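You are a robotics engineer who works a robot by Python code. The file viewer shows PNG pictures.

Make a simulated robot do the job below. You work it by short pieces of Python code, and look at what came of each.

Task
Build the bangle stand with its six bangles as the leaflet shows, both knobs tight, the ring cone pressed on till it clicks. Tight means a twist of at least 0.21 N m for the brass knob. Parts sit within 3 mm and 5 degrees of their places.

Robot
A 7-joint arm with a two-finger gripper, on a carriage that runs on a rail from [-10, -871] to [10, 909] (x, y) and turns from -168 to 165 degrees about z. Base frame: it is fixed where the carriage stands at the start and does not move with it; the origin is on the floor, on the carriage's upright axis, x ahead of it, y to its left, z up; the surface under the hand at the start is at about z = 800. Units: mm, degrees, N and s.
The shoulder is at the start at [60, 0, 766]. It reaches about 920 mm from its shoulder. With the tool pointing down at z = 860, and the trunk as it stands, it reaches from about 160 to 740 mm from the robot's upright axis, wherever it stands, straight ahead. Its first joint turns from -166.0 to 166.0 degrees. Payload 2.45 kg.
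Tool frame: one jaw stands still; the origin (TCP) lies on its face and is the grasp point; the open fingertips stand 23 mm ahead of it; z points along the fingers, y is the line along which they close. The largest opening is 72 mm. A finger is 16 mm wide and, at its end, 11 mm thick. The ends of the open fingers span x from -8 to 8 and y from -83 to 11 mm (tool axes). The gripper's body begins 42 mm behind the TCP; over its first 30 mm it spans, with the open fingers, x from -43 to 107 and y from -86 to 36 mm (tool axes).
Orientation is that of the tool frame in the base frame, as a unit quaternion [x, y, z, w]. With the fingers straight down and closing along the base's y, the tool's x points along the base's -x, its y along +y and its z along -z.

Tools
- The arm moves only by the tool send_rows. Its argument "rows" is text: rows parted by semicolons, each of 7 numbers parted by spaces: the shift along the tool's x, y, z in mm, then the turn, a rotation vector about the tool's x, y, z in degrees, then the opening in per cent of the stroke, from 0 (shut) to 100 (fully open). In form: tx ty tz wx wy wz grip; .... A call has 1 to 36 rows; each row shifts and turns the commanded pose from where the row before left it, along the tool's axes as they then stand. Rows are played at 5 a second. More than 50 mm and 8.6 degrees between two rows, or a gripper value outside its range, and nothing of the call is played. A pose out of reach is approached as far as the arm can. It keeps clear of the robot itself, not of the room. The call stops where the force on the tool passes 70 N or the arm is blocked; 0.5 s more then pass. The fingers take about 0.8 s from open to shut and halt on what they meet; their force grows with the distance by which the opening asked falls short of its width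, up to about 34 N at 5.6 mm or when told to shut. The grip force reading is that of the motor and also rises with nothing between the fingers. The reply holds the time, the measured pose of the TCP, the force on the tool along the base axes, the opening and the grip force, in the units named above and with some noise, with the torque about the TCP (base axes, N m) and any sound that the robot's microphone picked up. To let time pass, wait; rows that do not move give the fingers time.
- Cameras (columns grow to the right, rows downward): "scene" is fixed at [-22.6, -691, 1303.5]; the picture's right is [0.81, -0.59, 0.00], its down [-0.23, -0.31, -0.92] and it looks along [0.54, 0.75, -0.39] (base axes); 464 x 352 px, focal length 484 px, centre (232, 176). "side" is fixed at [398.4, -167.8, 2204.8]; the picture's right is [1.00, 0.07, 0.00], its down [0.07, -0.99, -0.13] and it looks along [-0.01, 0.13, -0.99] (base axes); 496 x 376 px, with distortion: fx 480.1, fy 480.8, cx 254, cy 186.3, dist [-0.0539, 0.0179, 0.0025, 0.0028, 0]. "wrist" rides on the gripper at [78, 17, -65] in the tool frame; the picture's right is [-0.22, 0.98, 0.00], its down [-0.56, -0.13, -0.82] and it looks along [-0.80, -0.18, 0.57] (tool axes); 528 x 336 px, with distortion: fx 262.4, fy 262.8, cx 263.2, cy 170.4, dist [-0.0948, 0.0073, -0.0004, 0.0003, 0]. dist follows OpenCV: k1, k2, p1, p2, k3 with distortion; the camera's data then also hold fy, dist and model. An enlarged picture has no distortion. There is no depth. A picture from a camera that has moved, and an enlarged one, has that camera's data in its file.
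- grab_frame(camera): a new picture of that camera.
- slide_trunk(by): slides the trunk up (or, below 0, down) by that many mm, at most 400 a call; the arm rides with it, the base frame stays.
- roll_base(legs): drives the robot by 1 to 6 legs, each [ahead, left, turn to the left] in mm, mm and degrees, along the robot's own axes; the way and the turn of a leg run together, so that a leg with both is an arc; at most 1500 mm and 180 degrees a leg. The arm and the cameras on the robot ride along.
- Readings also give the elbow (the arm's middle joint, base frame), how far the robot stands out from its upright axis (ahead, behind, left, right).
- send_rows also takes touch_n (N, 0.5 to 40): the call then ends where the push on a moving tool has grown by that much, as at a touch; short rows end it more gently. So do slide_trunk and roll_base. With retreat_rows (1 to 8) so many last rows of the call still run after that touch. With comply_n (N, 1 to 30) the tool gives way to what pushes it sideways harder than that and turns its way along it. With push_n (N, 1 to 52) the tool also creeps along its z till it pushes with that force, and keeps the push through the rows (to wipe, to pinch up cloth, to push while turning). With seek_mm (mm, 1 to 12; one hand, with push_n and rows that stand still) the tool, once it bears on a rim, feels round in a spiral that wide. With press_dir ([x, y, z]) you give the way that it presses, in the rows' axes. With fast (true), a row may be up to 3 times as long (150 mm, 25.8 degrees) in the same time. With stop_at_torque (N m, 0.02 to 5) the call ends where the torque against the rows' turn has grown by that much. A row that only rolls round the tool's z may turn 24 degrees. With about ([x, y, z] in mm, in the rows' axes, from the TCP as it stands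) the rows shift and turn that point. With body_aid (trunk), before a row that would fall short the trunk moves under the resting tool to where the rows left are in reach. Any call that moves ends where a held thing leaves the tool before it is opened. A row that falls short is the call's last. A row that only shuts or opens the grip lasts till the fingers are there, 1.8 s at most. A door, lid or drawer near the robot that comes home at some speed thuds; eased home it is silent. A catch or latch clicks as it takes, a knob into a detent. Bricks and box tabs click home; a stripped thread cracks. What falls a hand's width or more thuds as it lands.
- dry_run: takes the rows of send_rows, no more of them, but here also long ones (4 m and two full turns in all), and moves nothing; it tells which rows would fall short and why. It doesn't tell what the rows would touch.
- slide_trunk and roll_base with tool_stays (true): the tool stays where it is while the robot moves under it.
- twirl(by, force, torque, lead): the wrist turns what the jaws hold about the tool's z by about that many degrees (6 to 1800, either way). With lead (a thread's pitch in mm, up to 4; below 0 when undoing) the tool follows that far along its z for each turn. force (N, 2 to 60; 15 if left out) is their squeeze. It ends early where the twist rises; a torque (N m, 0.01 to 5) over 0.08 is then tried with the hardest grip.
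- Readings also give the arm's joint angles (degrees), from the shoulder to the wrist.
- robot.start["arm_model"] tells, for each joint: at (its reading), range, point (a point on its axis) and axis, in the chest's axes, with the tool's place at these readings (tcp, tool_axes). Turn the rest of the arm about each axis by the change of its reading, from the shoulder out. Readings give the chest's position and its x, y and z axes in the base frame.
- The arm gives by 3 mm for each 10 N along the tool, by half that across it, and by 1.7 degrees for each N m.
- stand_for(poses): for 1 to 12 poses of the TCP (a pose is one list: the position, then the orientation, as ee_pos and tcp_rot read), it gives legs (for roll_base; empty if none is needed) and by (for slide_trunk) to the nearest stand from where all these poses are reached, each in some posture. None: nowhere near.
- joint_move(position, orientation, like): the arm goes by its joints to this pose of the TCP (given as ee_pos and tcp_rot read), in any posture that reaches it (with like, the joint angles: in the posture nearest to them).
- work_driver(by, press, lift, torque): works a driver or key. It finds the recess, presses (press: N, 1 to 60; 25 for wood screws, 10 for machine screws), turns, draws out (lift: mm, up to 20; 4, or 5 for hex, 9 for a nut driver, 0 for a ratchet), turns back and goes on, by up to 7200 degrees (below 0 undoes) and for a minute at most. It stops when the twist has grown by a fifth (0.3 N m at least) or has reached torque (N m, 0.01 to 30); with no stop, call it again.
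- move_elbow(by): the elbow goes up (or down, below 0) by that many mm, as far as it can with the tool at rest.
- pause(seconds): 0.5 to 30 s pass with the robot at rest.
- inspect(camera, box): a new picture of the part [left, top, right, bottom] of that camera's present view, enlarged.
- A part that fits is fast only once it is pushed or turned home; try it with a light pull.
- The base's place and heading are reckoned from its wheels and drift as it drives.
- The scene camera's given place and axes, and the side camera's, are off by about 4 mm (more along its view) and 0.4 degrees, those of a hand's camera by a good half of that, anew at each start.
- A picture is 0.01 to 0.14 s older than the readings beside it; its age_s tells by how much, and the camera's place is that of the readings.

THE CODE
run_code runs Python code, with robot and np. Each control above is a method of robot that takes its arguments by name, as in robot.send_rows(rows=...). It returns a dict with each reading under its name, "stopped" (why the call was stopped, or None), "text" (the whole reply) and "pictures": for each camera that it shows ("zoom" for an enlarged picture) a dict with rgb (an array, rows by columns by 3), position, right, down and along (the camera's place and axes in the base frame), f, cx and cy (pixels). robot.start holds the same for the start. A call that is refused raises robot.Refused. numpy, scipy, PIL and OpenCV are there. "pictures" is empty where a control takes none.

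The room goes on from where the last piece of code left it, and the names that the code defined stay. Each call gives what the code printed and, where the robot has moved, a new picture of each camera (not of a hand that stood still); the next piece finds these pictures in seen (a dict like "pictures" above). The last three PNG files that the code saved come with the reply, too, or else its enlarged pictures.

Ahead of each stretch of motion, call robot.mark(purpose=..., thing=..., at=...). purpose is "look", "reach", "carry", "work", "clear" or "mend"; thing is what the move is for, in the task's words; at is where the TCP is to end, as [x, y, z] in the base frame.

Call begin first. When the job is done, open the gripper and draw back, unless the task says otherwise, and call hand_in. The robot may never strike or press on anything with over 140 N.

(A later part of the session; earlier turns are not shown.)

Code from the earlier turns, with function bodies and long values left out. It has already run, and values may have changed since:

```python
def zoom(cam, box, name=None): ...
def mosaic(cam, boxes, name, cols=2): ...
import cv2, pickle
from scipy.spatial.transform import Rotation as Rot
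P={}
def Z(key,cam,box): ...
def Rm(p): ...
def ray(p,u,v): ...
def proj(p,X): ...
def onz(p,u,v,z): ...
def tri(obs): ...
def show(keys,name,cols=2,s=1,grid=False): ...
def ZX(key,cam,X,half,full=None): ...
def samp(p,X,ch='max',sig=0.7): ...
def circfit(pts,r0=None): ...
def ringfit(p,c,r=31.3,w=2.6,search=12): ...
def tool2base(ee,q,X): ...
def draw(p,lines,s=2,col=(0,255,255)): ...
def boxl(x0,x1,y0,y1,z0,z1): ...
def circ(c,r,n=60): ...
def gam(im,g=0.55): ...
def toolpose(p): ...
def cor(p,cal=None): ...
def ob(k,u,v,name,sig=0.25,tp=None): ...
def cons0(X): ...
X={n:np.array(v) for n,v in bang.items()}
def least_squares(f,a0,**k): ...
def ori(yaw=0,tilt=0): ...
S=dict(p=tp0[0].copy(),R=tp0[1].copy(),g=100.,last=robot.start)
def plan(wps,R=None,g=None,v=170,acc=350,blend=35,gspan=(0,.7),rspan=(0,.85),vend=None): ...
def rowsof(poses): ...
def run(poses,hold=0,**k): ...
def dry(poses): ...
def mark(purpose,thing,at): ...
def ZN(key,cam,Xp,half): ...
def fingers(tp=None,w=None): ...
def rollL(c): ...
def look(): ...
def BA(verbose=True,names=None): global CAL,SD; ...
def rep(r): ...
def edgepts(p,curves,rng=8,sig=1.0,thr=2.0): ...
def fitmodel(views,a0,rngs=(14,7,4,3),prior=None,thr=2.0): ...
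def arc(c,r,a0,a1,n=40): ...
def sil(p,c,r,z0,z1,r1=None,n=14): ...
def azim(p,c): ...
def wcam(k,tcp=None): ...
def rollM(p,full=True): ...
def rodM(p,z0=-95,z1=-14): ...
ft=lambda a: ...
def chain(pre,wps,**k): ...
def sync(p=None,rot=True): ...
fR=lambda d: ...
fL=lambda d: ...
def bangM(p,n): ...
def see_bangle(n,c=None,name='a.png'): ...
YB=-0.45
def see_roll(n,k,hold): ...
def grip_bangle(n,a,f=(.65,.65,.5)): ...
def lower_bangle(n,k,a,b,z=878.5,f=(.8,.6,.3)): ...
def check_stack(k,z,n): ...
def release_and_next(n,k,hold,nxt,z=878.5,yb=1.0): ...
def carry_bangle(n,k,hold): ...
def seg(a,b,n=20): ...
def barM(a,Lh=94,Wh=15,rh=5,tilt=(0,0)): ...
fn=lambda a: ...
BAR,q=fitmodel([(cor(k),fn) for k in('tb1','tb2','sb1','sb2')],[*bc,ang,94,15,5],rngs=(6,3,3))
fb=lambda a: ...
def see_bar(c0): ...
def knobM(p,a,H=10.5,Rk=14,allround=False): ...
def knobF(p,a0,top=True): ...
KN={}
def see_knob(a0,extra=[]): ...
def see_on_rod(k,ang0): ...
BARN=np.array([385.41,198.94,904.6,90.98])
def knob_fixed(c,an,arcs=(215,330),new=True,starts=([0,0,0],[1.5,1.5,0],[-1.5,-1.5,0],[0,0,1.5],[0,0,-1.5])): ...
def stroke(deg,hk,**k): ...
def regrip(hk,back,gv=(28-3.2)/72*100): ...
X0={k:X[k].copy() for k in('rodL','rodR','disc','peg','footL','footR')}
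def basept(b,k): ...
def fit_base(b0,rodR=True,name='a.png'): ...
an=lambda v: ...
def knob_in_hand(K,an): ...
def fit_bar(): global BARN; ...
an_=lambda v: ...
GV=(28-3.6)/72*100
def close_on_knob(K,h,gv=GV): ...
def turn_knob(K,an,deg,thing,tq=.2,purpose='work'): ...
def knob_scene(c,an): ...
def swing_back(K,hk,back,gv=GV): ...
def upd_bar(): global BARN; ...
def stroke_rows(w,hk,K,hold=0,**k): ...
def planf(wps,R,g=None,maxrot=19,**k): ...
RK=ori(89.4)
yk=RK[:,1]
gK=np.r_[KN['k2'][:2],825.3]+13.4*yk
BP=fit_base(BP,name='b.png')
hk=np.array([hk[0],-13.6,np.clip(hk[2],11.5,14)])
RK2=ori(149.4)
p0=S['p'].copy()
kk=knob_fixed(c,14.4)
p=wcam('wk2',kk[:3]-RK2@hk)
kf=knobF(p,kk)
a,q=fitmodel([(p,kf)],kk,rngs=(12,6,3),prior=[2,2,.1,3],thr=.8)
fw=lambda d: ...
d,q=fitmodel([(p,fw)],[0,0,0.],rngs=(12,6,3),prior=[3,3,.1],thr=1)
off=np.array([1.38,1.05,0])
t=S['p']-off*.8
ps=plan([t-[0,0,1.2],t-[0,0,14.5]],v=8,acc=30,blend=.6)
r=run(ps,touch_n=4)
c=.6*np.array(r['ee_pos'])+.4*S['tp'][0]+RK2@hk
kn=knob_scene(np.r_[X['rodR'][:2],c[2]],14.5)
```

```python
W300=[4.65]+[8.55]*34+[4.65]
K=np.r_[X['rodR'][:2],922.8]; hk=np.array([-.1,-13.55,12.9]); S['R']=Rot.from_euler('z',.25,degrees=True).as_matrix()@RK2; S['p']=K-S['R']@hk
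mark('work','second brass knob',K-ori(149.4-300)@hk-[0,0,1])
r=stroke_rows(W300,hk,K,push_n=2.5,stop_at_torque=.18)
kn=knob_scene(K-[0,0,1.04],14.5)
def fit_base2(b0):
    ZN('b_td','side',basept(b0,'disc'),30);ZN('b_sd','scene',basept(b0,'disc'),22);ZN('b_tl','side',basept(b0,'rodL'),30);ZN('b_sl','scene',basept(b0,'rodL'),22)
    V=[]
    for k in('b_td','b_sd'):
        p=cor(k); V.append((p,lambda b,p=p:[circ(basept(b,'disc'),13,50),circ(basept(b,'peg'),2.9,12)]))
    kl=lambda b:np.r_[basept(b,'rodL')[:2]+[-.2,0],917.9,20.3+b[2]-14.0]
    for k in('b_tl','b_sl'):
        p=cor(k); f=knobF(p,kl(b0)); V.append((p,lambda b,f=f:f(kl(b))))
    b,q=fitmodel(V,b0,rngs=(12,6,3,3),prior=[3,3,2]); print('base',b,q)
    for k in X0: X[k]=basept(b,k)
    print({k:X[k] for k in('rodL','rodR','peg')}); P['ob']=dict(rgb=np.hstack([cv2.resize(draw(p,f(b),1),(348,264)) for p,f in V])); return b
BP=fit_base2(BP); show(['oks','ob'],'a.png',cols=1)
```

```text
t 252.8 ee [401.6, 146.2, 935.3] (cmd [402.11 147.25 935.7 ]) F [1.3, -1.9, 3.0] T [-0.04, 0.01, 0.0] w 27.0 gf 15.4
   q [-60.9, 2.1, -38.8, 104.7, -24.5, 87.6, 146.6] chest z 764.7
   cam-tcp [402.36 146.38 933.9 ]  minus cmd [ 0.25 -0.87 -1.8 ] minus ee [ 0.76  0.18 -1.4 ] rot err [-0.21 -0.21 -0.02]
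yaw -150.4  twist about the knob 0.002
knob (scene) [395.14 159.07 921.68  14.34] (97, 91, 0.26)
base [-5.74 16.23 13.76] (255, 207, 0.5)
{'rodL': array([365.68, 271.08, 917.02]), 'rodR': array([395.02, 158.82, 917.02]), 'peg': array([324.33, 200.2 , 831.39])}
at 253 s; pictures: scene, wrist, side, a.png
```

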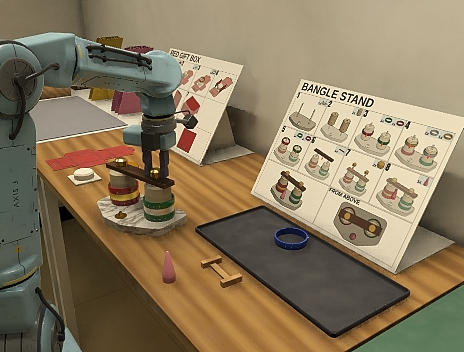

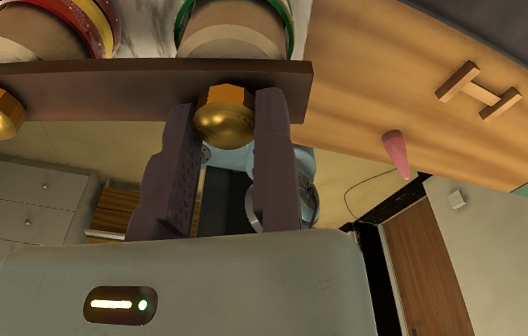

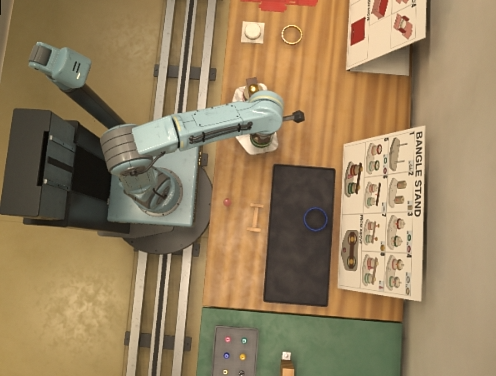

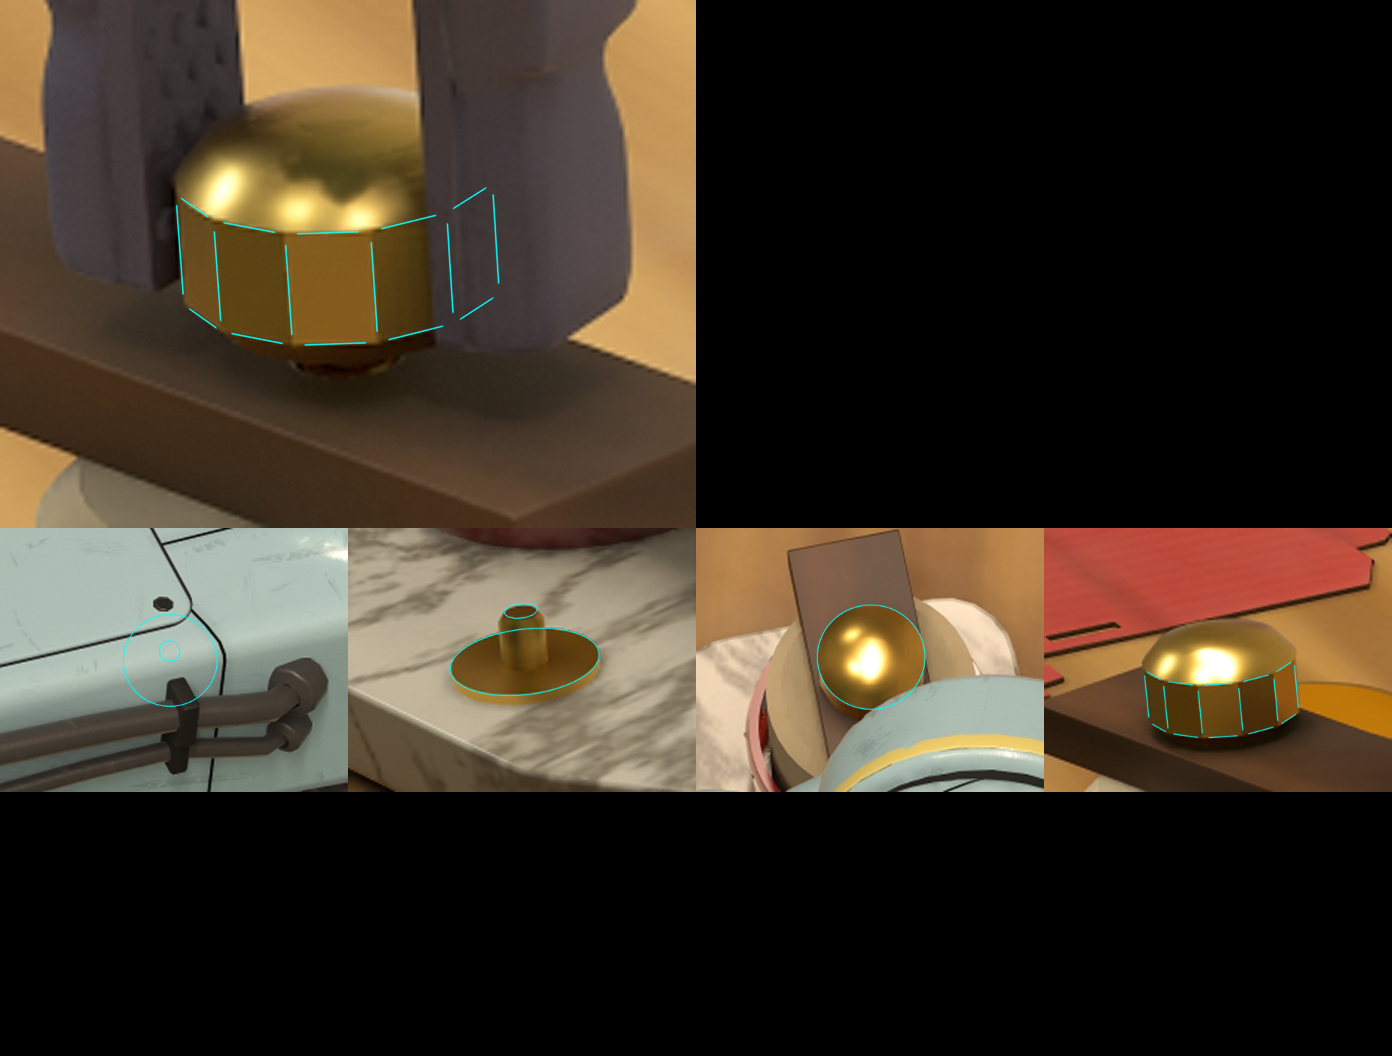

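```python
def knob_axis(K,an):
    """knob axis in the tool frame, from the wrist picture with the height fixed by readings"""
    est=.6*np.array(S['last']['ee_pos'])+.4*S['tp'][0]; est[2]=.5*est[2]+.5*S['p'][2]
    h=knob_in_hand(K,an); hr=S['R'].T@(K-est)
    return np.array([.65*h[0]+.35*hr[0],-S['last']['gripper_width']/2,.5*h[2]+.5*hr[2]]),abs(h[0]-hr[0])
for i in range(3):
    upd_bar(); K=np.r_[.5*(X['rodR'][:2]+kn[:2]),kn[2]]; an=kn[3]
    mark('work','second brass knob',K-RK2@[0,-13.7,12.6])
    r=swing_back(K,hk-[0,0,.4],300)
    assert r['stopped'] is None and 26<r['gripper_width']<28.5
    hk,e=knob_axis(K,an); print(hk); assert e<2.5 and abs(hk[0])<4
    mark('work','second brass knob',K-ori(149.4-300)@hk-[0,0,1])
    r=stroke_rows(W300,hk,K,push_n=2.5,stop_at_torque=.18)
    kn=knob_scene(K-[0,0,1.04],an); b_=BP.copy(); BP=fit_base2(BP)
    if r['stopped'] or abs(BP-b_).max()>2 or abs(K[2]-kn[2]-1.04)>.4: break
show(['ok','oks'],'a.png')
```

```text
t 257.4 ee [388.2, 146.8, 936.2] (cmd [388.11 147.03 934.18]) F [-0.8, -0.7, -0.5] T [0.0, -0.01, 0.04] w 27.1 gf 16.2
   q [-45.6, -0.1, -21.2, 106.5, -26.0, 87.5, -150.7] chest z 764.7
   cam-tcp [388.88 145.8  934.28]  minus cmd [ 0.78 -1.23  0.09] minus ee [ 0.68 -1.   -1.92] rot err [-0.28 -0.15 -0.03]
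knob in hand [  0.27 -13.73  13.41] angle 11.2 (191, 129, 0.68)  by readings [ -0.64 -14.16  13.75]
[ -0.05 -13.55  13.27]
t 265.0 ee [402.1, 147.3, 933.5] (cmd [401.82 147.19 934.95]) F [-0.6, -1.7, 2.6] T [0.01, 0.03, 0.07] w 27.2 gf 16.0
   q [-43.7, 2.0, -21.2, 104.6, -25.1, 87.9, 147.0] chest z 764.7
   cam-tcp [402.98 146.2  934.08]  minus cmd [ 1.16 -0.99 -0.87] minus ee [ 0.88 -1.1   0.58] rot err [-0.16  0.17  0.09]
yaw -150.3  twist about the knob 0.051
knob (scene) [395.11 158.93 920.66  15.49] (95, 84, 0.27)
base [-5.73 16.17 13.71] (251, 208, 0.5)
{'rodL': array([365.74, 271.04, 917.02]), 'rodR': array([394.98, 158.75, 917.02]), 'peg': array([324.33, 200.19, 831.39])}
t 269.7 ee [387.9, 146.8, 935.2] (cmd [388.07 146.93 933.16]) F [-2.1, -4.0, 2.8] T [-0.04, 0.02, -0.05] w 27.2 gf 16.6
   q [-32.8, 0.0, -8.6, 106.5, -25.7, 87.5, -151.0] chest z 764.7
   cam-tcp [388.47 147.98 932.92]  minus cmd [ 0.39  1.05 -0.24] minus ee [ 0.57  1.18 -2.28] rot err [-0.12  0.04  0.07]
knob in hand [  0.63 -13.56  13.1 ] angle 13.5 (197, 149, 0.59)  by readings [  0.13 -13.48  13.63]
[  0.45 -13.6   13.08]
t 278.2 ee [401.8, 145.1, 933.9] (cmd [401.38 146.79 933.74]) F [-2.2, -2.0, 0.5] T [-0.01, 0.03, 0.06] w 27.2 gf 16.7
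   q [-33.7, 1.8, -10.9, 104.7, -25.3, 87.7, 147.6] chest z 764.6
   cam-tcp [401.68 147.12 933.93]  minus cmd [0.3  0.33 0.19] minus ee [-0.12  2.02  0.03] rot err [-0.09  0.3  -0.02]
yaw -150.4  twist about the knob 0.021
knob (scene) [395.05 158.83 919.67  15.6 ] (99, 83, 0.26)
base [-5.71 16.19 13.72] (252, 207, 0.5)
{'rodL': array([365.75, 271.04, 917.02]), 'rodR': array([395.02, 158.76, 917.02]), 'peg': array([324.36, 200.19, 831.39])}
t 282.8 ee [387.2, 146.5, 933.3] (cmd [388.06 146.89 932.17]) F [-3.3, -1.5, 1.2] T [-0.02, 0.03, 0.0] w 27.2 gf 18.9
   q [-25.3, 0.0, -1.1, 106.9, -25.4, 86.9, -151.0] chest z 764.7
   cam-tcp [388.79 147.48 930.81]  minus cmd [ 0.73  0.59 -1.36] minus ee [ 1.59  0.98 -2.49] rot err [-0.12  0.03  0.16]
knob in hand [  0.32 -13.49  12.49] angle 14.4 (199, 151, 0.56)  by readings [  0.2  -13.91  12.63]
[  0.28 -13.6   12.53]
t 291.2 ee [400.6, 147.0, 931.7] (cmd [401.52 146.84 932.2 ]) F [2.4, -2.1, 2.7] T [0.01, 0.02, 0.0] w 26.8 gf 17.8
   q [-27.5, 1.7, -4.4, 105.1, -25.3, 87.0, 148.2] chest z 764.7
   cam-tcp [401.99 147.   929.84]  minus cmd [ 0.47  0.16 -2.36] minus ee [ 1.39  0.   -1.86] rot err [-0.14 -0.01 -0.12]
yaw -150.5  twist about the knob 0.015
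knob (scene) [395.02 158.8  918.6   15.95] (98, 88, 0.26)
base [-5.69 16.11 13.63] (256, 215, 0.5)
{'rodL': array([365.86, 270.99, 917.02]), 'rodR': array([394.94, 158.66, 917.02]), 'peg': array([324.35, 200.21, 831.39])}
at 291 s; pictures: scene, wrist, side, a.png
```

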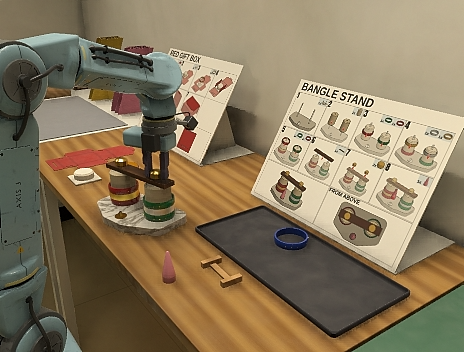

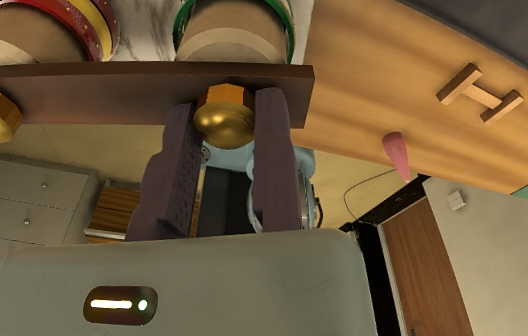

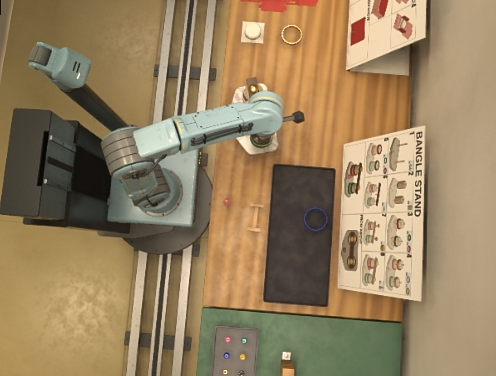

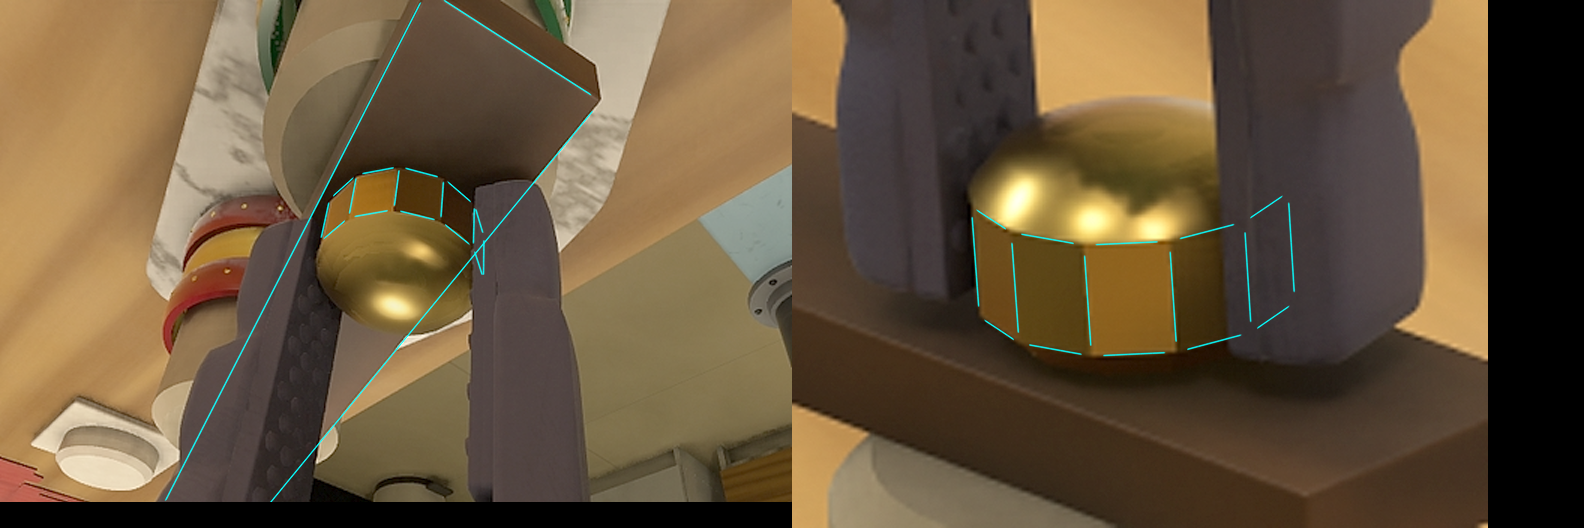

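```python
upd_bar(); K=np.r_[.5*(X['rodR'][:2]+kn[:2]),kn[2]]; an=kn[3]
mark('work','second brass knob',K-RK2@[0,-13.7,12.6])
r=swing_back(K,hk-[0,0,.4],300,gv=0)
assert r['stopped'] is None and 26<r['gripper_width']<28.5
hk,e=knob_axis(K,an); print(hk); assert e<2.5 and abs(hk[0])<4
mark('work','second brass knob',K-ori(149.4-215)@hk-[0,0,.7])
r=stroke_rows([4.5]+[8.5]*19+[5],hk,K,push_n=2.5,stop_at_torque=.2)
kn=knob_scene(K-[0,0,.6],(an-171)%30); y1=an_(-S['tp'][1][:,0])
if not r['stopped']:
    K[2]=kn[2]
    r=stroke_rows([2.6]*36,hk,K,stop_at_torque=.30)
    y2=an_(-S['tp'][1][:,0]); a1=kn[3]
    kn=knob_scene(K-[0,0,.1],(a1+y2-y1+2)%30); print('hand turned',y1-y2,'knob turned (mod 30)',(a1-kn[3])%30)
BP=fit_base2(BP); show(['ok','oks'],'a.png')
```

```text
t 295.6 ee [388.8, 146.4, 931.4] (cmd [388.01 146.82 931.1 ]) F [-2.3, -1.9, 0.1] T [-0.02, -0.01, 0.05] w 26.8 gf 31.4
   q [-20.5, 0.1, 3.7, 107.1, -25.5, 86.5, -150.8] chest z 764.7
   cam-tcp [389.25 147.24 931.37]  minus cmd [1.24 0.42 0.27] minus ee [ 0.45  0.84 -0.03] rot err [-0.18 -0.25  0.24]
knob in hand [ -0.75 -13.34  12.17] angle 14.4 (190, 134, 0.74)  by readings [ -0.88 -13.38  12.79]
[ -0.79 -13.4   12.41]
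t 300.2 ee [399.9, 171.4, 931.4] (cmd [399.12 171.5  931.  ]) F [0.2, -3.8, 3.4] T [0.03, 0.01, 0.03] w 26.8 gf 33.5
   q [-22.4, 3.0, 4.6, 103.8, -25.8, 87.2, 23.1] chest z 764.7
   cam-tcp [400.21 170.35 929.02]  minus cmd [ 1.09 -1.15 -1.98] minus ee [ 0.31 -1.05 -2.38] rot err [-0.04  0.09 -0.06]
yaw -21.4  twist about the knob 0.012
knob (scene) [395.1  158.67 917.92  23.83] (70, 69, 0.25)
t 310.4 ee [407.5, 155.7, 930.0] (cmd [407.46 153.8  930.32]) F [-0.5, 0.3, 0.7] T [-0.07, -0.08, -0.13] w 26.8 gf 34.2
   q [-23.6, 3.0, 0.4, 103.8, -25.6, 87.1, 112.4] chest z 764.7
   STOP: stopped in row 36: the torque grew by the amount asked; the commanded pose is now the measured one  {'stopped in row 36': 'the torque grew by the amount asked; the commanded pose is now the measured one'}
   cam-tcp [408.96 154.99 929.32]  minus cmd [ 1.5   1.19 -1.01] minus ee [ 1.46 -0.71 -0.68] rot err [-0.18 -0.1   1.29]
yaw -113.7  twist about the knob -0.129
knob (scene) [395.02 158.71 917.68  28.82] (139, 116, 0.39)
hand turned 92.24752152945291 knob turned (mod 30) 25.0155642476005
base [-5.7  15.99 13.52] (255, 206, 0.49)
{'rodL': array([365.96, 270.9 , 917.02]), 'rodR': array([394.83, 158.51, 917.02]), 'peg': array([324.31, 200.19, 831.39])}
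at 310 s; pictures: scene, wrist, side, a.png
```

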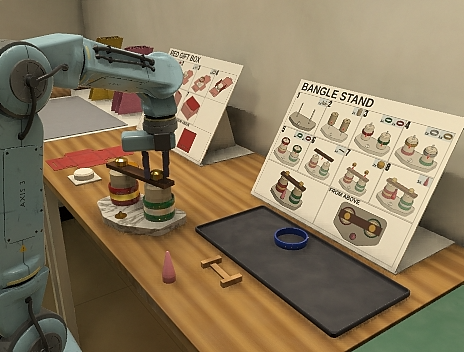

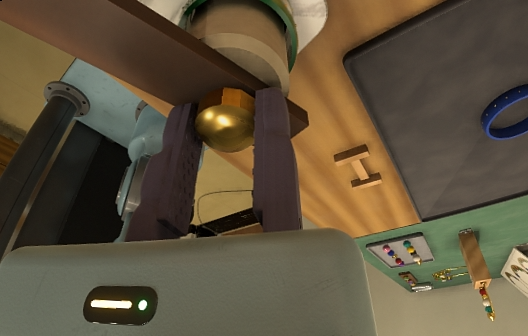

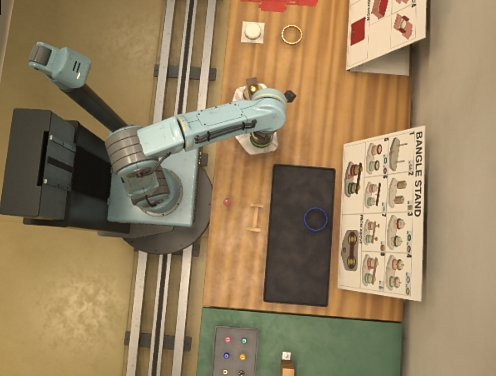

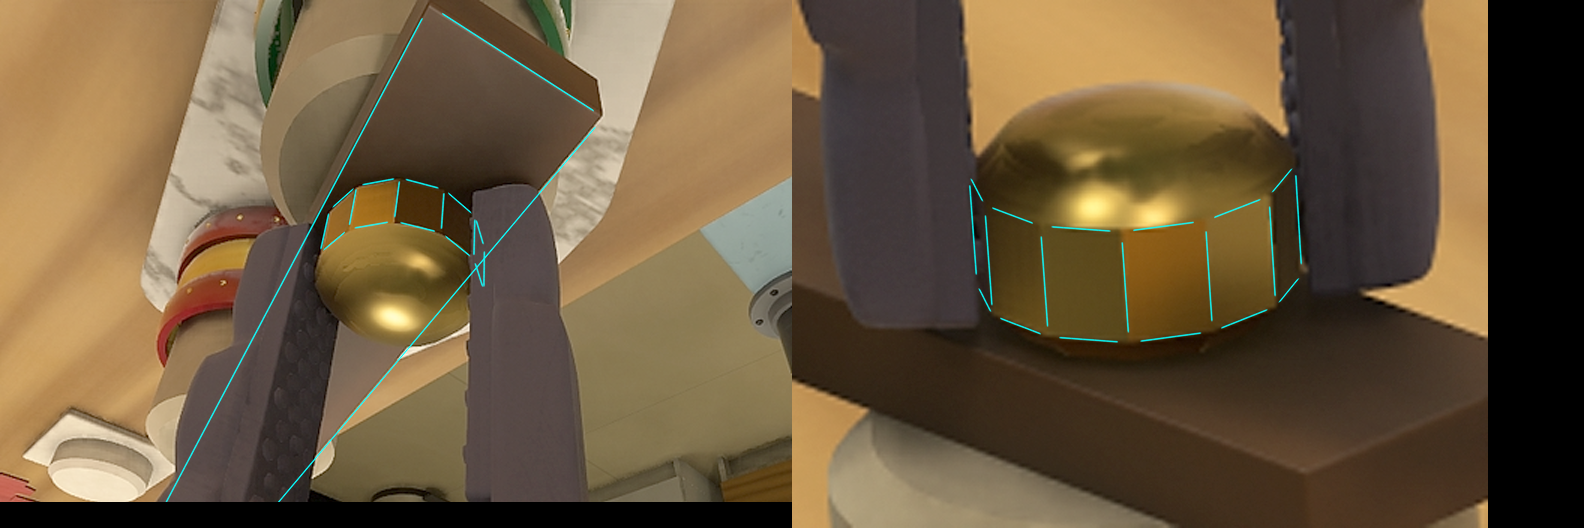

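```python
K=np.r_[kn[:3]]; y1=an_(-S['tp'][1][:,0]); a1=kn[3]
mark('work','second brass knob',K-ori(y1-10)@hk)
r=stroke_rows([1.5]*7,hk,K,stop_at_torque=.5)
y2=an_(-S['tp'][1][:,0])
kn=knob_scene(K,(a1-2)%30); print('hand turned',y1-y2,'knob turned (mod 30)',(a1-kn[3])%30)
BP=fit_base2(BP); show(['oks'],'a.png')
```

```text
t 313.0 ee [408.2, 150.5, 929.2] (cmd [406.55 151.85 930.09]) F [4.8, 0.6, -0.3] T [0.03, -0.02, 0.21] w 27.4 gf 33.7
   q [-23.7, 2.7, 0.0, 104.2, -25.6, 86.9, 122.2] chest z 764.7
   cam-tcp [407.54 152.03 928.7 ]  minus cmd [ 0.99  0.19 -1.38] minus ee [-0.66  1.53 -0.5 ] rot err [-0.13 -0.11  0.46]
yaw -123.7  twist about the knob 0.250
knob (scene) [395.01 158.72 917.69  27.99] (142, 125, 0.32)
hand turned 10.04228866870993 knob turned (mod 30) 0.8332947314923196
base [-5.68 16.03 13.54] (247, 213, 0.49)
{'rodL': array([365.96, 270.93, 917.02]), 'rodR': array([394.86, 158.56, 917.02]), 'peg': array([324.34, 200.21, 831.39])}
at 313 s; pictures: scene, wrist, side, a.png
```

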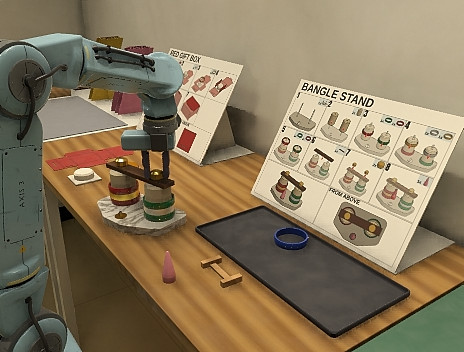

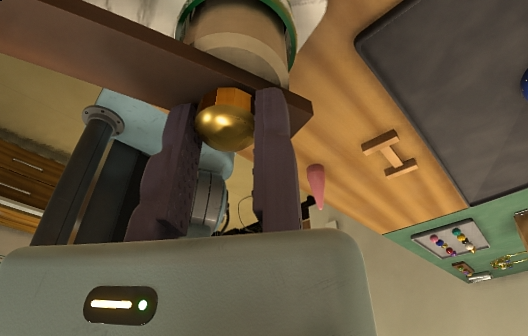

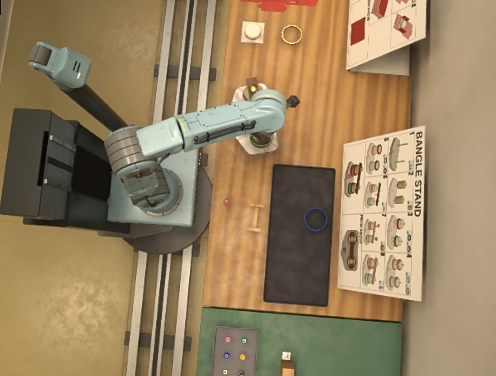

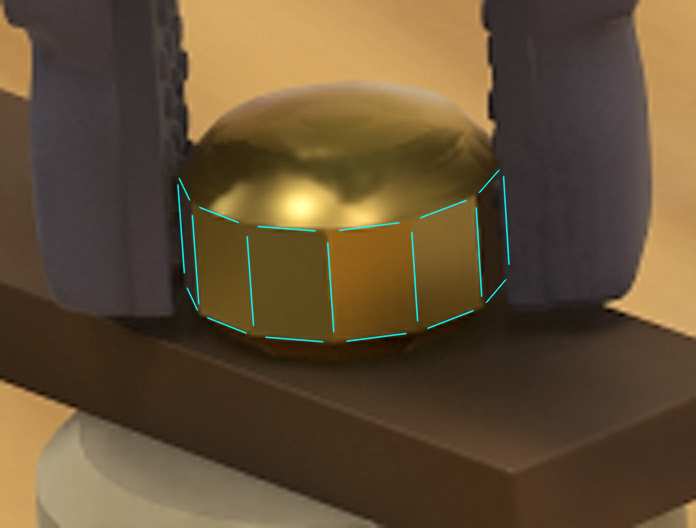

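```python
tp=(K-S['tp'][1]@hk,S['tp'][1])
ZN('s_body','scene',tp[0]+[0,0,45],65);ZN('t_body','side',tp[0]+[0,0,60],90)
T=lambda L:[tp[0]+l@tp[1].T for l in L]
L=T(boxl(-22,22,-80,25,-72,-42)+boxl(-43,-22,-12,12,-80,-55))
show([gam(draw(cor('s_body'),L,2),.7),draw(cor('t_body'),L,2)],'a.png')
def coneF(p):
    def fn(a):
        b=azim(p,a); Hc=a[3] if len(a)>3 else CH; rt=a[4] if len(a)>4 else CRT
        if p['cam']=='side': return [circ(a[:3]+[0,0,Hc],12),circ(a[:3]+[0,0,58.2],1.4,10)]
        return [arc(a[:3],12,b-80,b+80,30),arc(a[:3]+[0,0,Hc],12,b-80,b+80,30)]+sil(p,a[:3],12,1,Hc-1,n=6)+sil(p,a[:3],12,Hc,55,r1=rt,n=30)+[circ(a[:3]+[0,0,58.2],1.4,10)]
    return fn
V=[(cor(k),coneF(cor(k))) for k in('s_cone','t_cone')]
CN,q=fitmodel(V,[*X['conetip'][:2],799.4,10,3],rngs=(8,4,3),thr=1); print(CN,q); CH,CRT=CN[3:]
show([draw(p,f(CN),1.6) for p,f in V],'b.png')
```

```text
[308.57 -39.35 799.46  10.96   3.24] (212, 197, 0.25)
at 313 s; pictures: a.png, b.png
```

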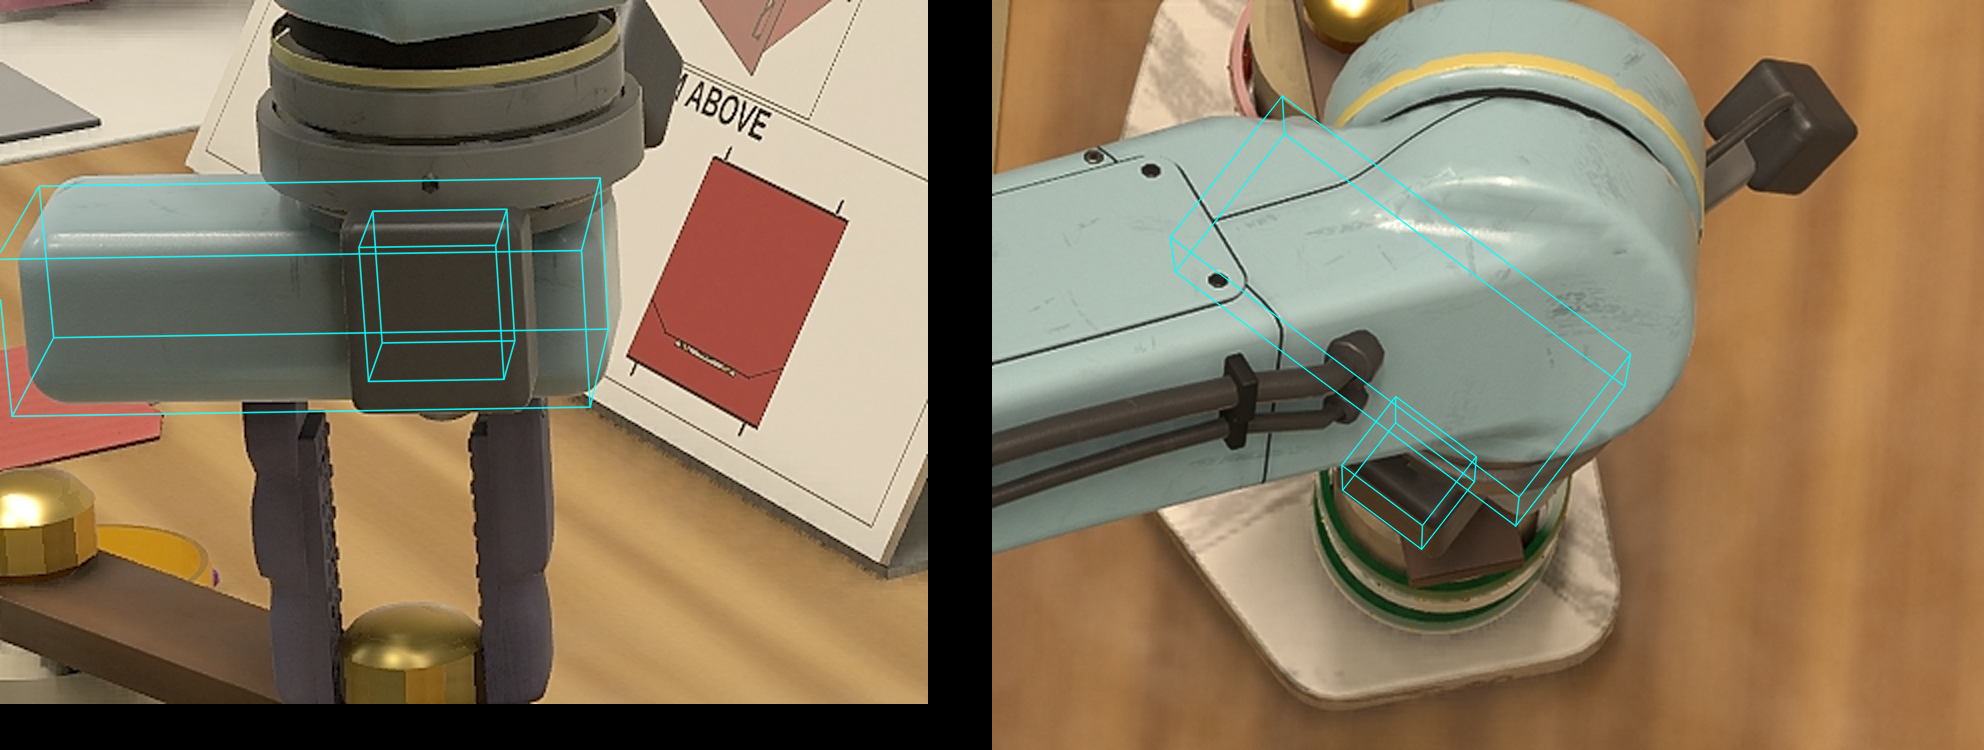

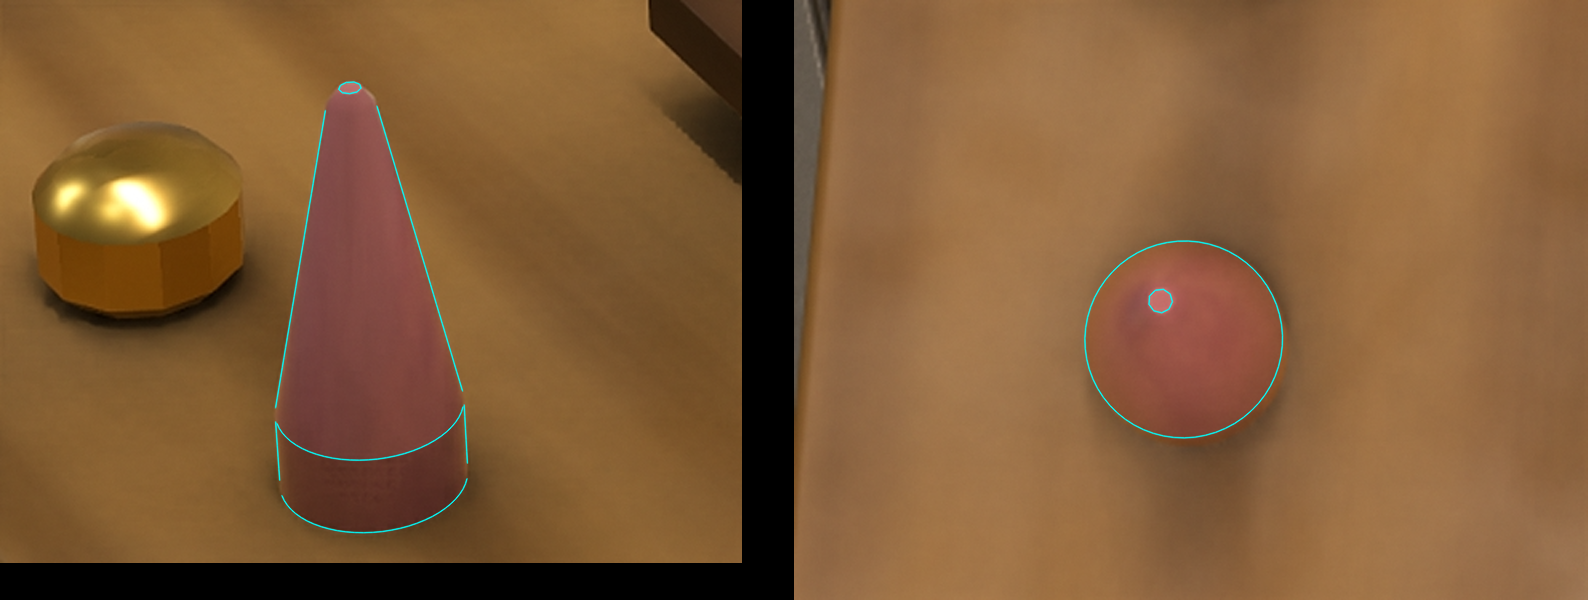

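```python
S['R']=ori(-124.0); R=S['R']; S['p']=K-R@hk-np.array([4.8,.6,0])*.12; p0=S['p'].copy(); yk=R[:,1]; up=p0+4.8*yk; up[2]=957
mark('clear','second brass knob',up)
run(chain([(p0,R,55),(p0+1.8*yk,R,55),(p0+4.3*yk+[0,0,1],R,55)],[up],v=120))
RC=ori(14.4,-8); print(RC[:,2]); yk=RC[:,1]
gC=np.r_[CN[:2],806.9]-RC@[0,-11.8,19.3]; h=gC+5*yk+[0,0,22]
mark('reach','ring cone',gC)
ps=planf([up+[-6,-14,14],h+[0,0,95],h],138.4,rspan=(.03,.75),v=160,acc=240,blend=[12,45])
n=len(ps); x=np.clip((np.arange(1,n+1)/n-.1)/.6,0,1); x=x*x*(3-2*x)
ps=[(p,Q@Rot.from_euler('y',-8*u,degrees=True).as_matrix(),g) for (p,Q,g),u in zip(ps,x)]; dry(ps)
r=run(ps,hold=1,fast=True); look()
def see_cone(c):
    ZN('wc','wrist',np.array(c)+[0,0,28],40); p=wcam('wc',S['p']); f=coneF(p)
    d0=S['p']-(.6*np.array(S['last']['ee_pos'])+.4*S['tp'][0])
    a,q=fitmodel([(p,f)],c+d0,rngs=(14,7,4,3),prior=[3,3,3],thr=1); print('cone',a,q,'minus exp',a-c,'readings',d0)
    P['oc']=dict(rgb=gam(draw(p,f(a),1.5),.8)); return a-YB*S['R'][:,1]
a=see_cone(CN[:3]); BP=fit_base2(BP); show(['oc','ob'],'a.png',cols=1)
```

```text
t 314.7 ee [410.8, 150.2, 958.0] (cmd [409.97 149.12 957.  ]) F [0.3, -0.4, -1.1] T [-0.02, -0.02, 0.02] w 40.0 gf 0.1
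   q [-23.3, 2.6, -0.1, 99.6, -27.9, 93.0, 119.6] chest z 764.7
[ 0.13  0.03 -0.99]
13 every row is in reach
t 317.7 ee [301.8, -25.0, 849.3] (cmd [301.79 -23.75 848.01]) F [-0.1, 0.5, -1.0] T [0.0, 0.02, 0.01] w 40.0 gf 0.0
   q [-30.4, -19.3, -28.5, 138.0, -25.9, 60.3, -22.3] chest z 764.8
   cam-tcp [301.64 -23.68 847.68]  minus cmd [-0.15  0.07 -0.33] minus ee [-0.16  1.32 -1.62] rot err [-0.14 -0.03 -0.09]
cone [310.19 -39.35 799.51] (142, 128, 0.25) minus exp [1.62 0.01 0.05] readings [ 0.05  0.72 -0.64]
base [-5.58 15.92 13.54] (184, 153, 0.25)
{'rodL': array([366.06, 270.83, 917.02]), 'rodR': array([394.96, 158.45, 917.02]), 'peg': array([324.44, 200.11, 831.39])}
at 318 s; pictures: scene, wrist, side, a.png
```

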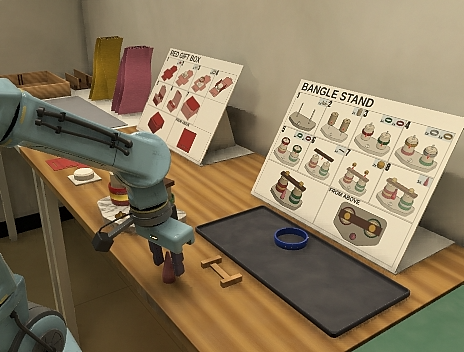

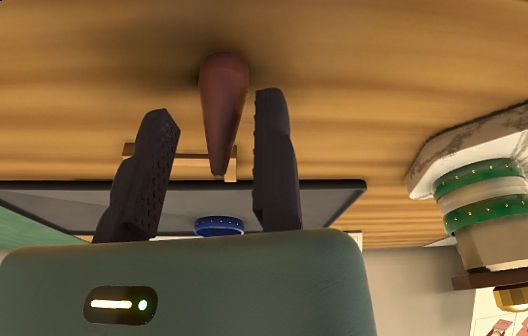

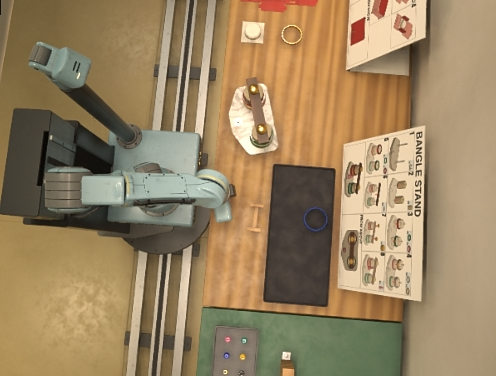

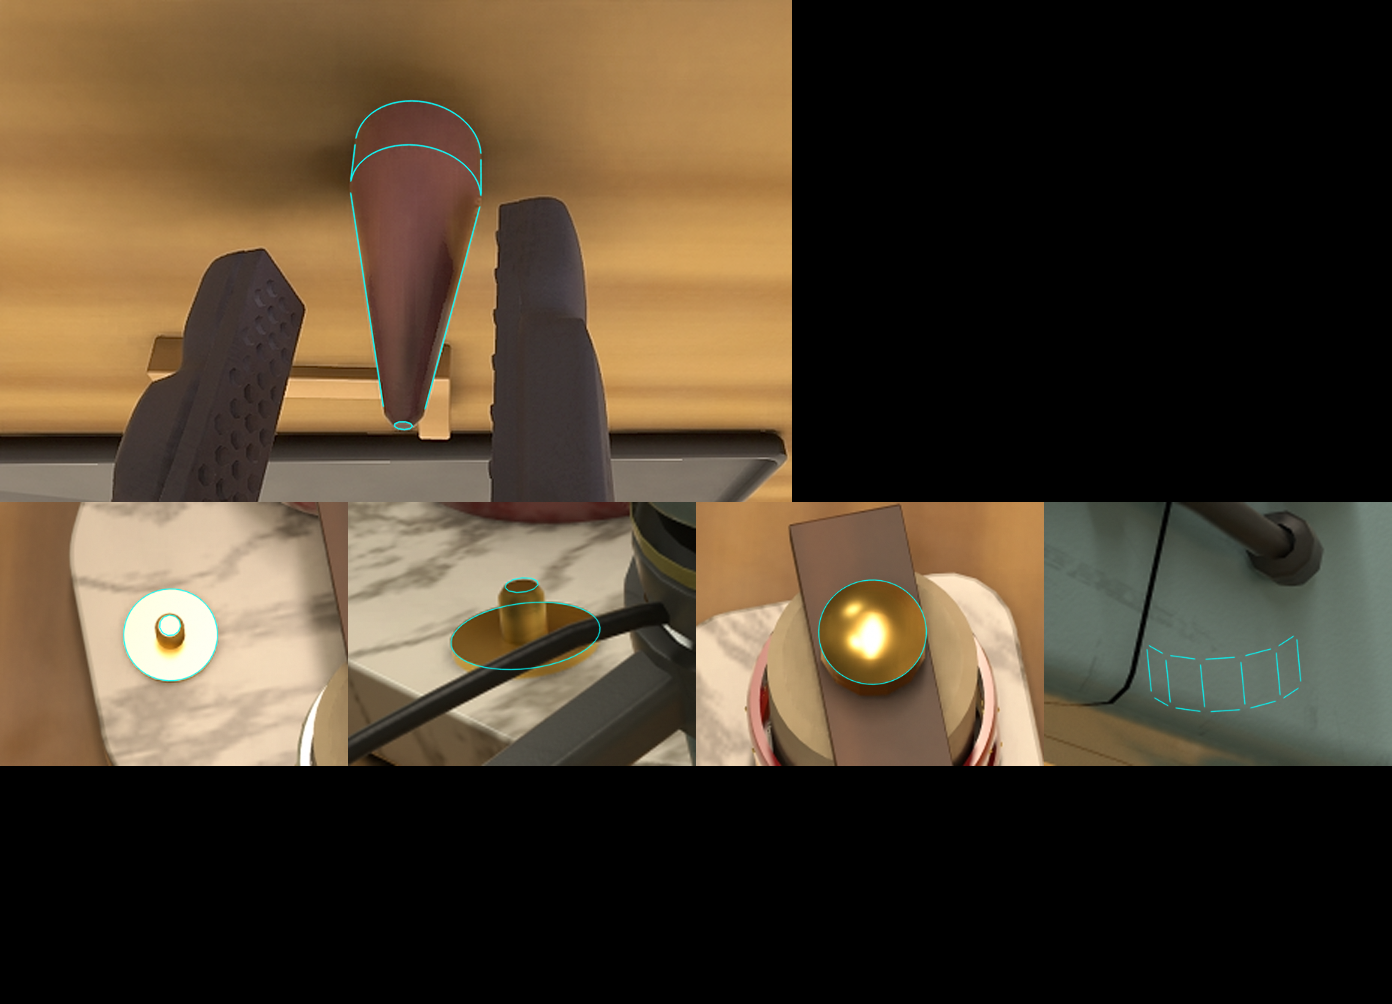

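```python
d=a-CN[:3]; S['p']=S['p']-d*[.5,.8,.5]
ps=plan([gC+3*yk+[0,0,9],gC+2*yk],v=40,acc=120,blend=4,g=42,gspan=(.3,1))
ps+=[(gC+.8*yk,RC,42),(gC,RC,0),(gC,RC,0)]
r=run(ps,hold=1); look()
def coneF2(p):
    """cone with a lean: x,y,z of the foot, lean about base x and y"""
    f=coneF(p)
    def fn(a):
        Rr=Rot.from_rotvec([a[3],a[4],0],degrees=True).as_matrix()
        return [(c-a[:3])@Rr.T+a[:3] for c in f(a[:3])]
    return fn
ZN('wc','wrist',CN[:3]+[0,0,28],40); p=wcam('wc',S['p']); f=coneF2(p)
a,q=fitmodel([(p,f)],[*CN[:3],0,0],rngs=(14,7,4,3),prior=[3,3,3,2,2],thr=1); print(a,q)
a3=see_cone(CN[:3]); hc=RC.T@(a3-S['p']); print(hc)
ZN('sc','scene',CN[:3]+[0,0,28],38); ps_=cor('sc')
show([gam(draw(p,f(a),1.5),.8),draw(ps_,coneF(ps_)(CN[:3]),1.5)],'a.png')
```

```text
t 320.1 ee [304.0, -28.3, 827.0] (cmd [303.03 -28.59 826.01]) F [-0.5, -0.2, 0.7] T [0.01, -0.03, -0.02] w 22.3 gf 34.0
   q [-30.4, -16.9, -30.8, 140.5, -23.7, 54.5, -22.6] chest z 764.8
   STOP: None  {'mean force': [0.05, -0.32, 0.36]}
   cam-tcp [304.21 -26.51 825.73]  minus cmd [ 1.17  2.08 -0.28] minus ee [ 0.21  1.79 -1.27] rot err [-0.05  0.01 -0.17]
[308.42 -39.29 798.63   0.1    0.26] (131, 105, 0.24)
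cone [308.57 -39.36 798.55] (134, 106, 0.26) minus exp [ 0.01 -0.   -0.91] readings [-1.05 -1.01 -0.48]
[  1.16 -11.36  27.57]
at 320 s; pictures: scene, wrist, side, a.png
```

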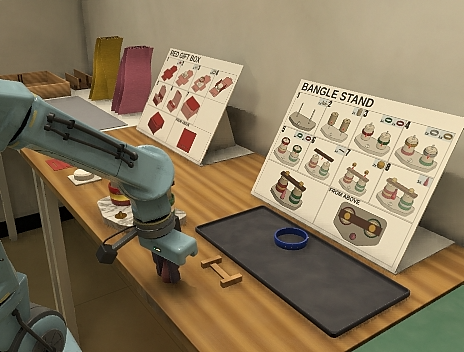

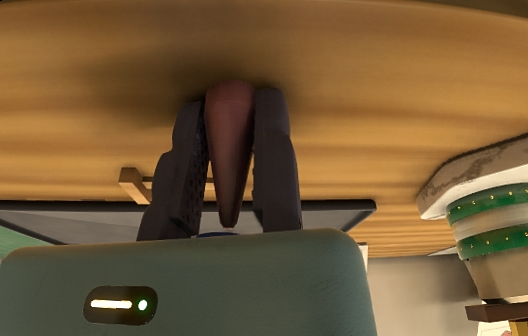

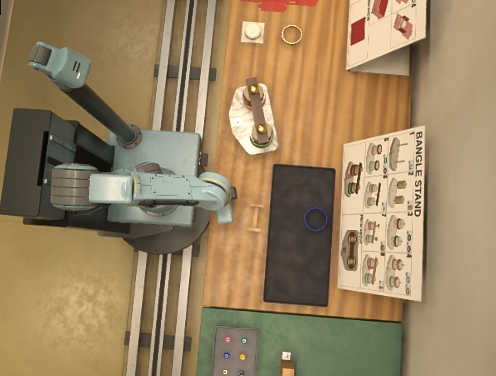

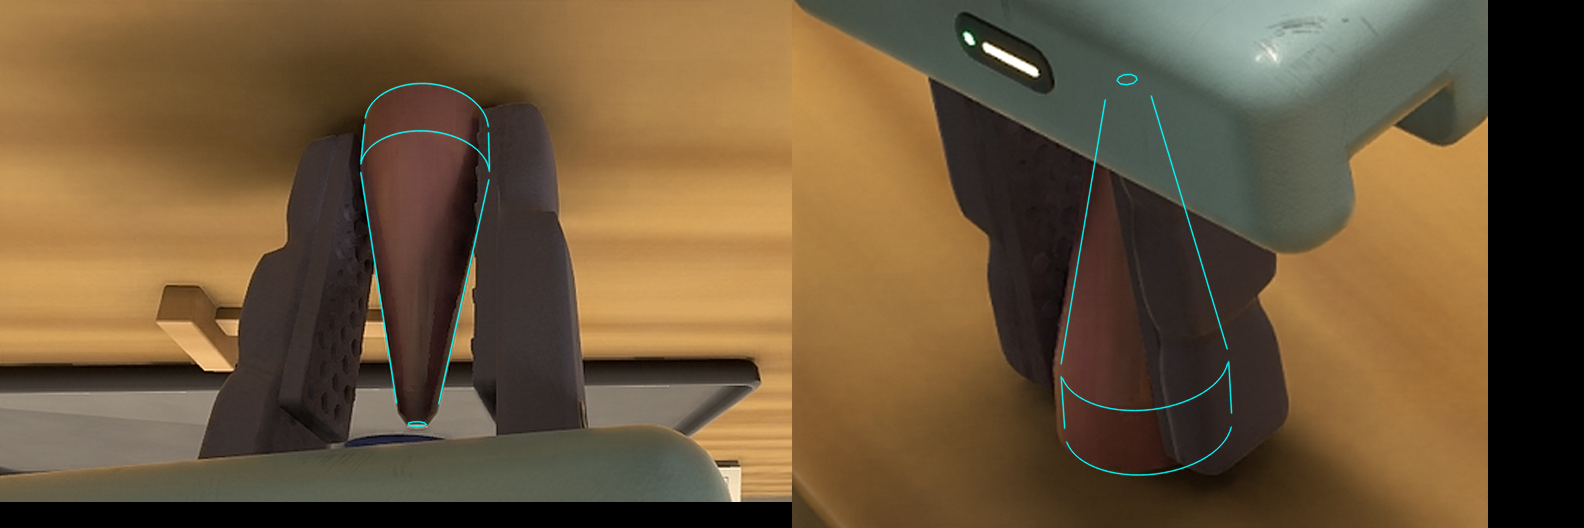

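```python
S['p']=S['p']+[.5,.8,.8]; p0=S['p'].copy()
t=X['peg']+[0,0,7]-RC@hc; zc=t[2]+22
mark('carry','ring cone',X['disc']-RC@hc)
ps=plan([[p0[0],p0[1]+6,zc],[t[0]-3,t[1]-3,zc],t],v=150,acc=200,blend=[45,22]); dry(ps)
r=run(ps,hold=1); look()
def see_cone_peg(c):
    ZN('wc','wrist',np.array(c)+[0,0,18],42); p=wcam('wc',S['p']); f=coneF2(p)
    a,q=fitmodel([(p,f)],[*(c+YB*S['R'][:,1]),0,0],rngs=(10,6,3,3),prior=[2,2,2,2,2],thr=1); print('cone',a,q,'in hand',S['R'].T@(a[:3]-S['p'])-[0,YB,0])
    d0=S['p']-(.6*np.array(S['last']['ee_pos'])+.4*S['tp'][0])
    ZN('sc','scene',X['peg']+[0,0,8],26); ps_=cor('sc'); fs=coneF2(ps_); b=azim(p,X['disc'])
    fw=lambda d:[arc(X['disc']+d,13,b-120,b+120,60)]
    f2=lambda d:fs(a-[*d,0,0])[:-1]
    d,q=fitmodel([(p,fw),(ps_,f2)],d0,rngs=(14,7,4,3),prior=[3,3,3],thr=1); print('d',d,q,'readings',d0,'cone foot minus peg top',a[:3]-d-X['peg'])
    ZN('sc2','scene',X['peg']+[20,0,45],75)
    show([gam(draw(p,f(a)+fw(d)+[circ(X['disc']+d,4)],1.5),.8),gam(draw(ps_,f2(d)+[circ(X['disc'],13)],1.5),.8),draw(cor('sc2'),[],1.5)],'a.png')
    return a,d
a,d=see_cone_peg(S['p']+RC@hc)
```

```text
14 every row is in reach
t 323.2 ee [322.0, 212.2, 864.9] (cmd [319.01 210.44 865.86]) F [0.6, 0.0, 0.3] T [-0.03, -0.01, 0.02] w 22.3 gf 33.8
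   q [-39.9, -3.4, 1.1, 123.4, -21.2, 62.1, 12.4] chest z 764.6
   cam-tcp [321.86 211.7  864.76]  minus cmd [ 2.85  1.26 -1.1 ] minus ee [-0.14 -0.5  -0.14] rot err [-0.07  0.05 -0.14]
cone [324.4  199.69 838.4   -0.15   0.66] (133, 100, 0.26) in hand [  1.29 -11.3   27.54]
d [-1.1  -2.22  0.99] (118, 108, 0.25) readings [-2.94 -1.56  1.02] cone foot minus peg top [1.06 1.8  6.02]
at 323 s; pictures: scene, wrist, side, a.png
```

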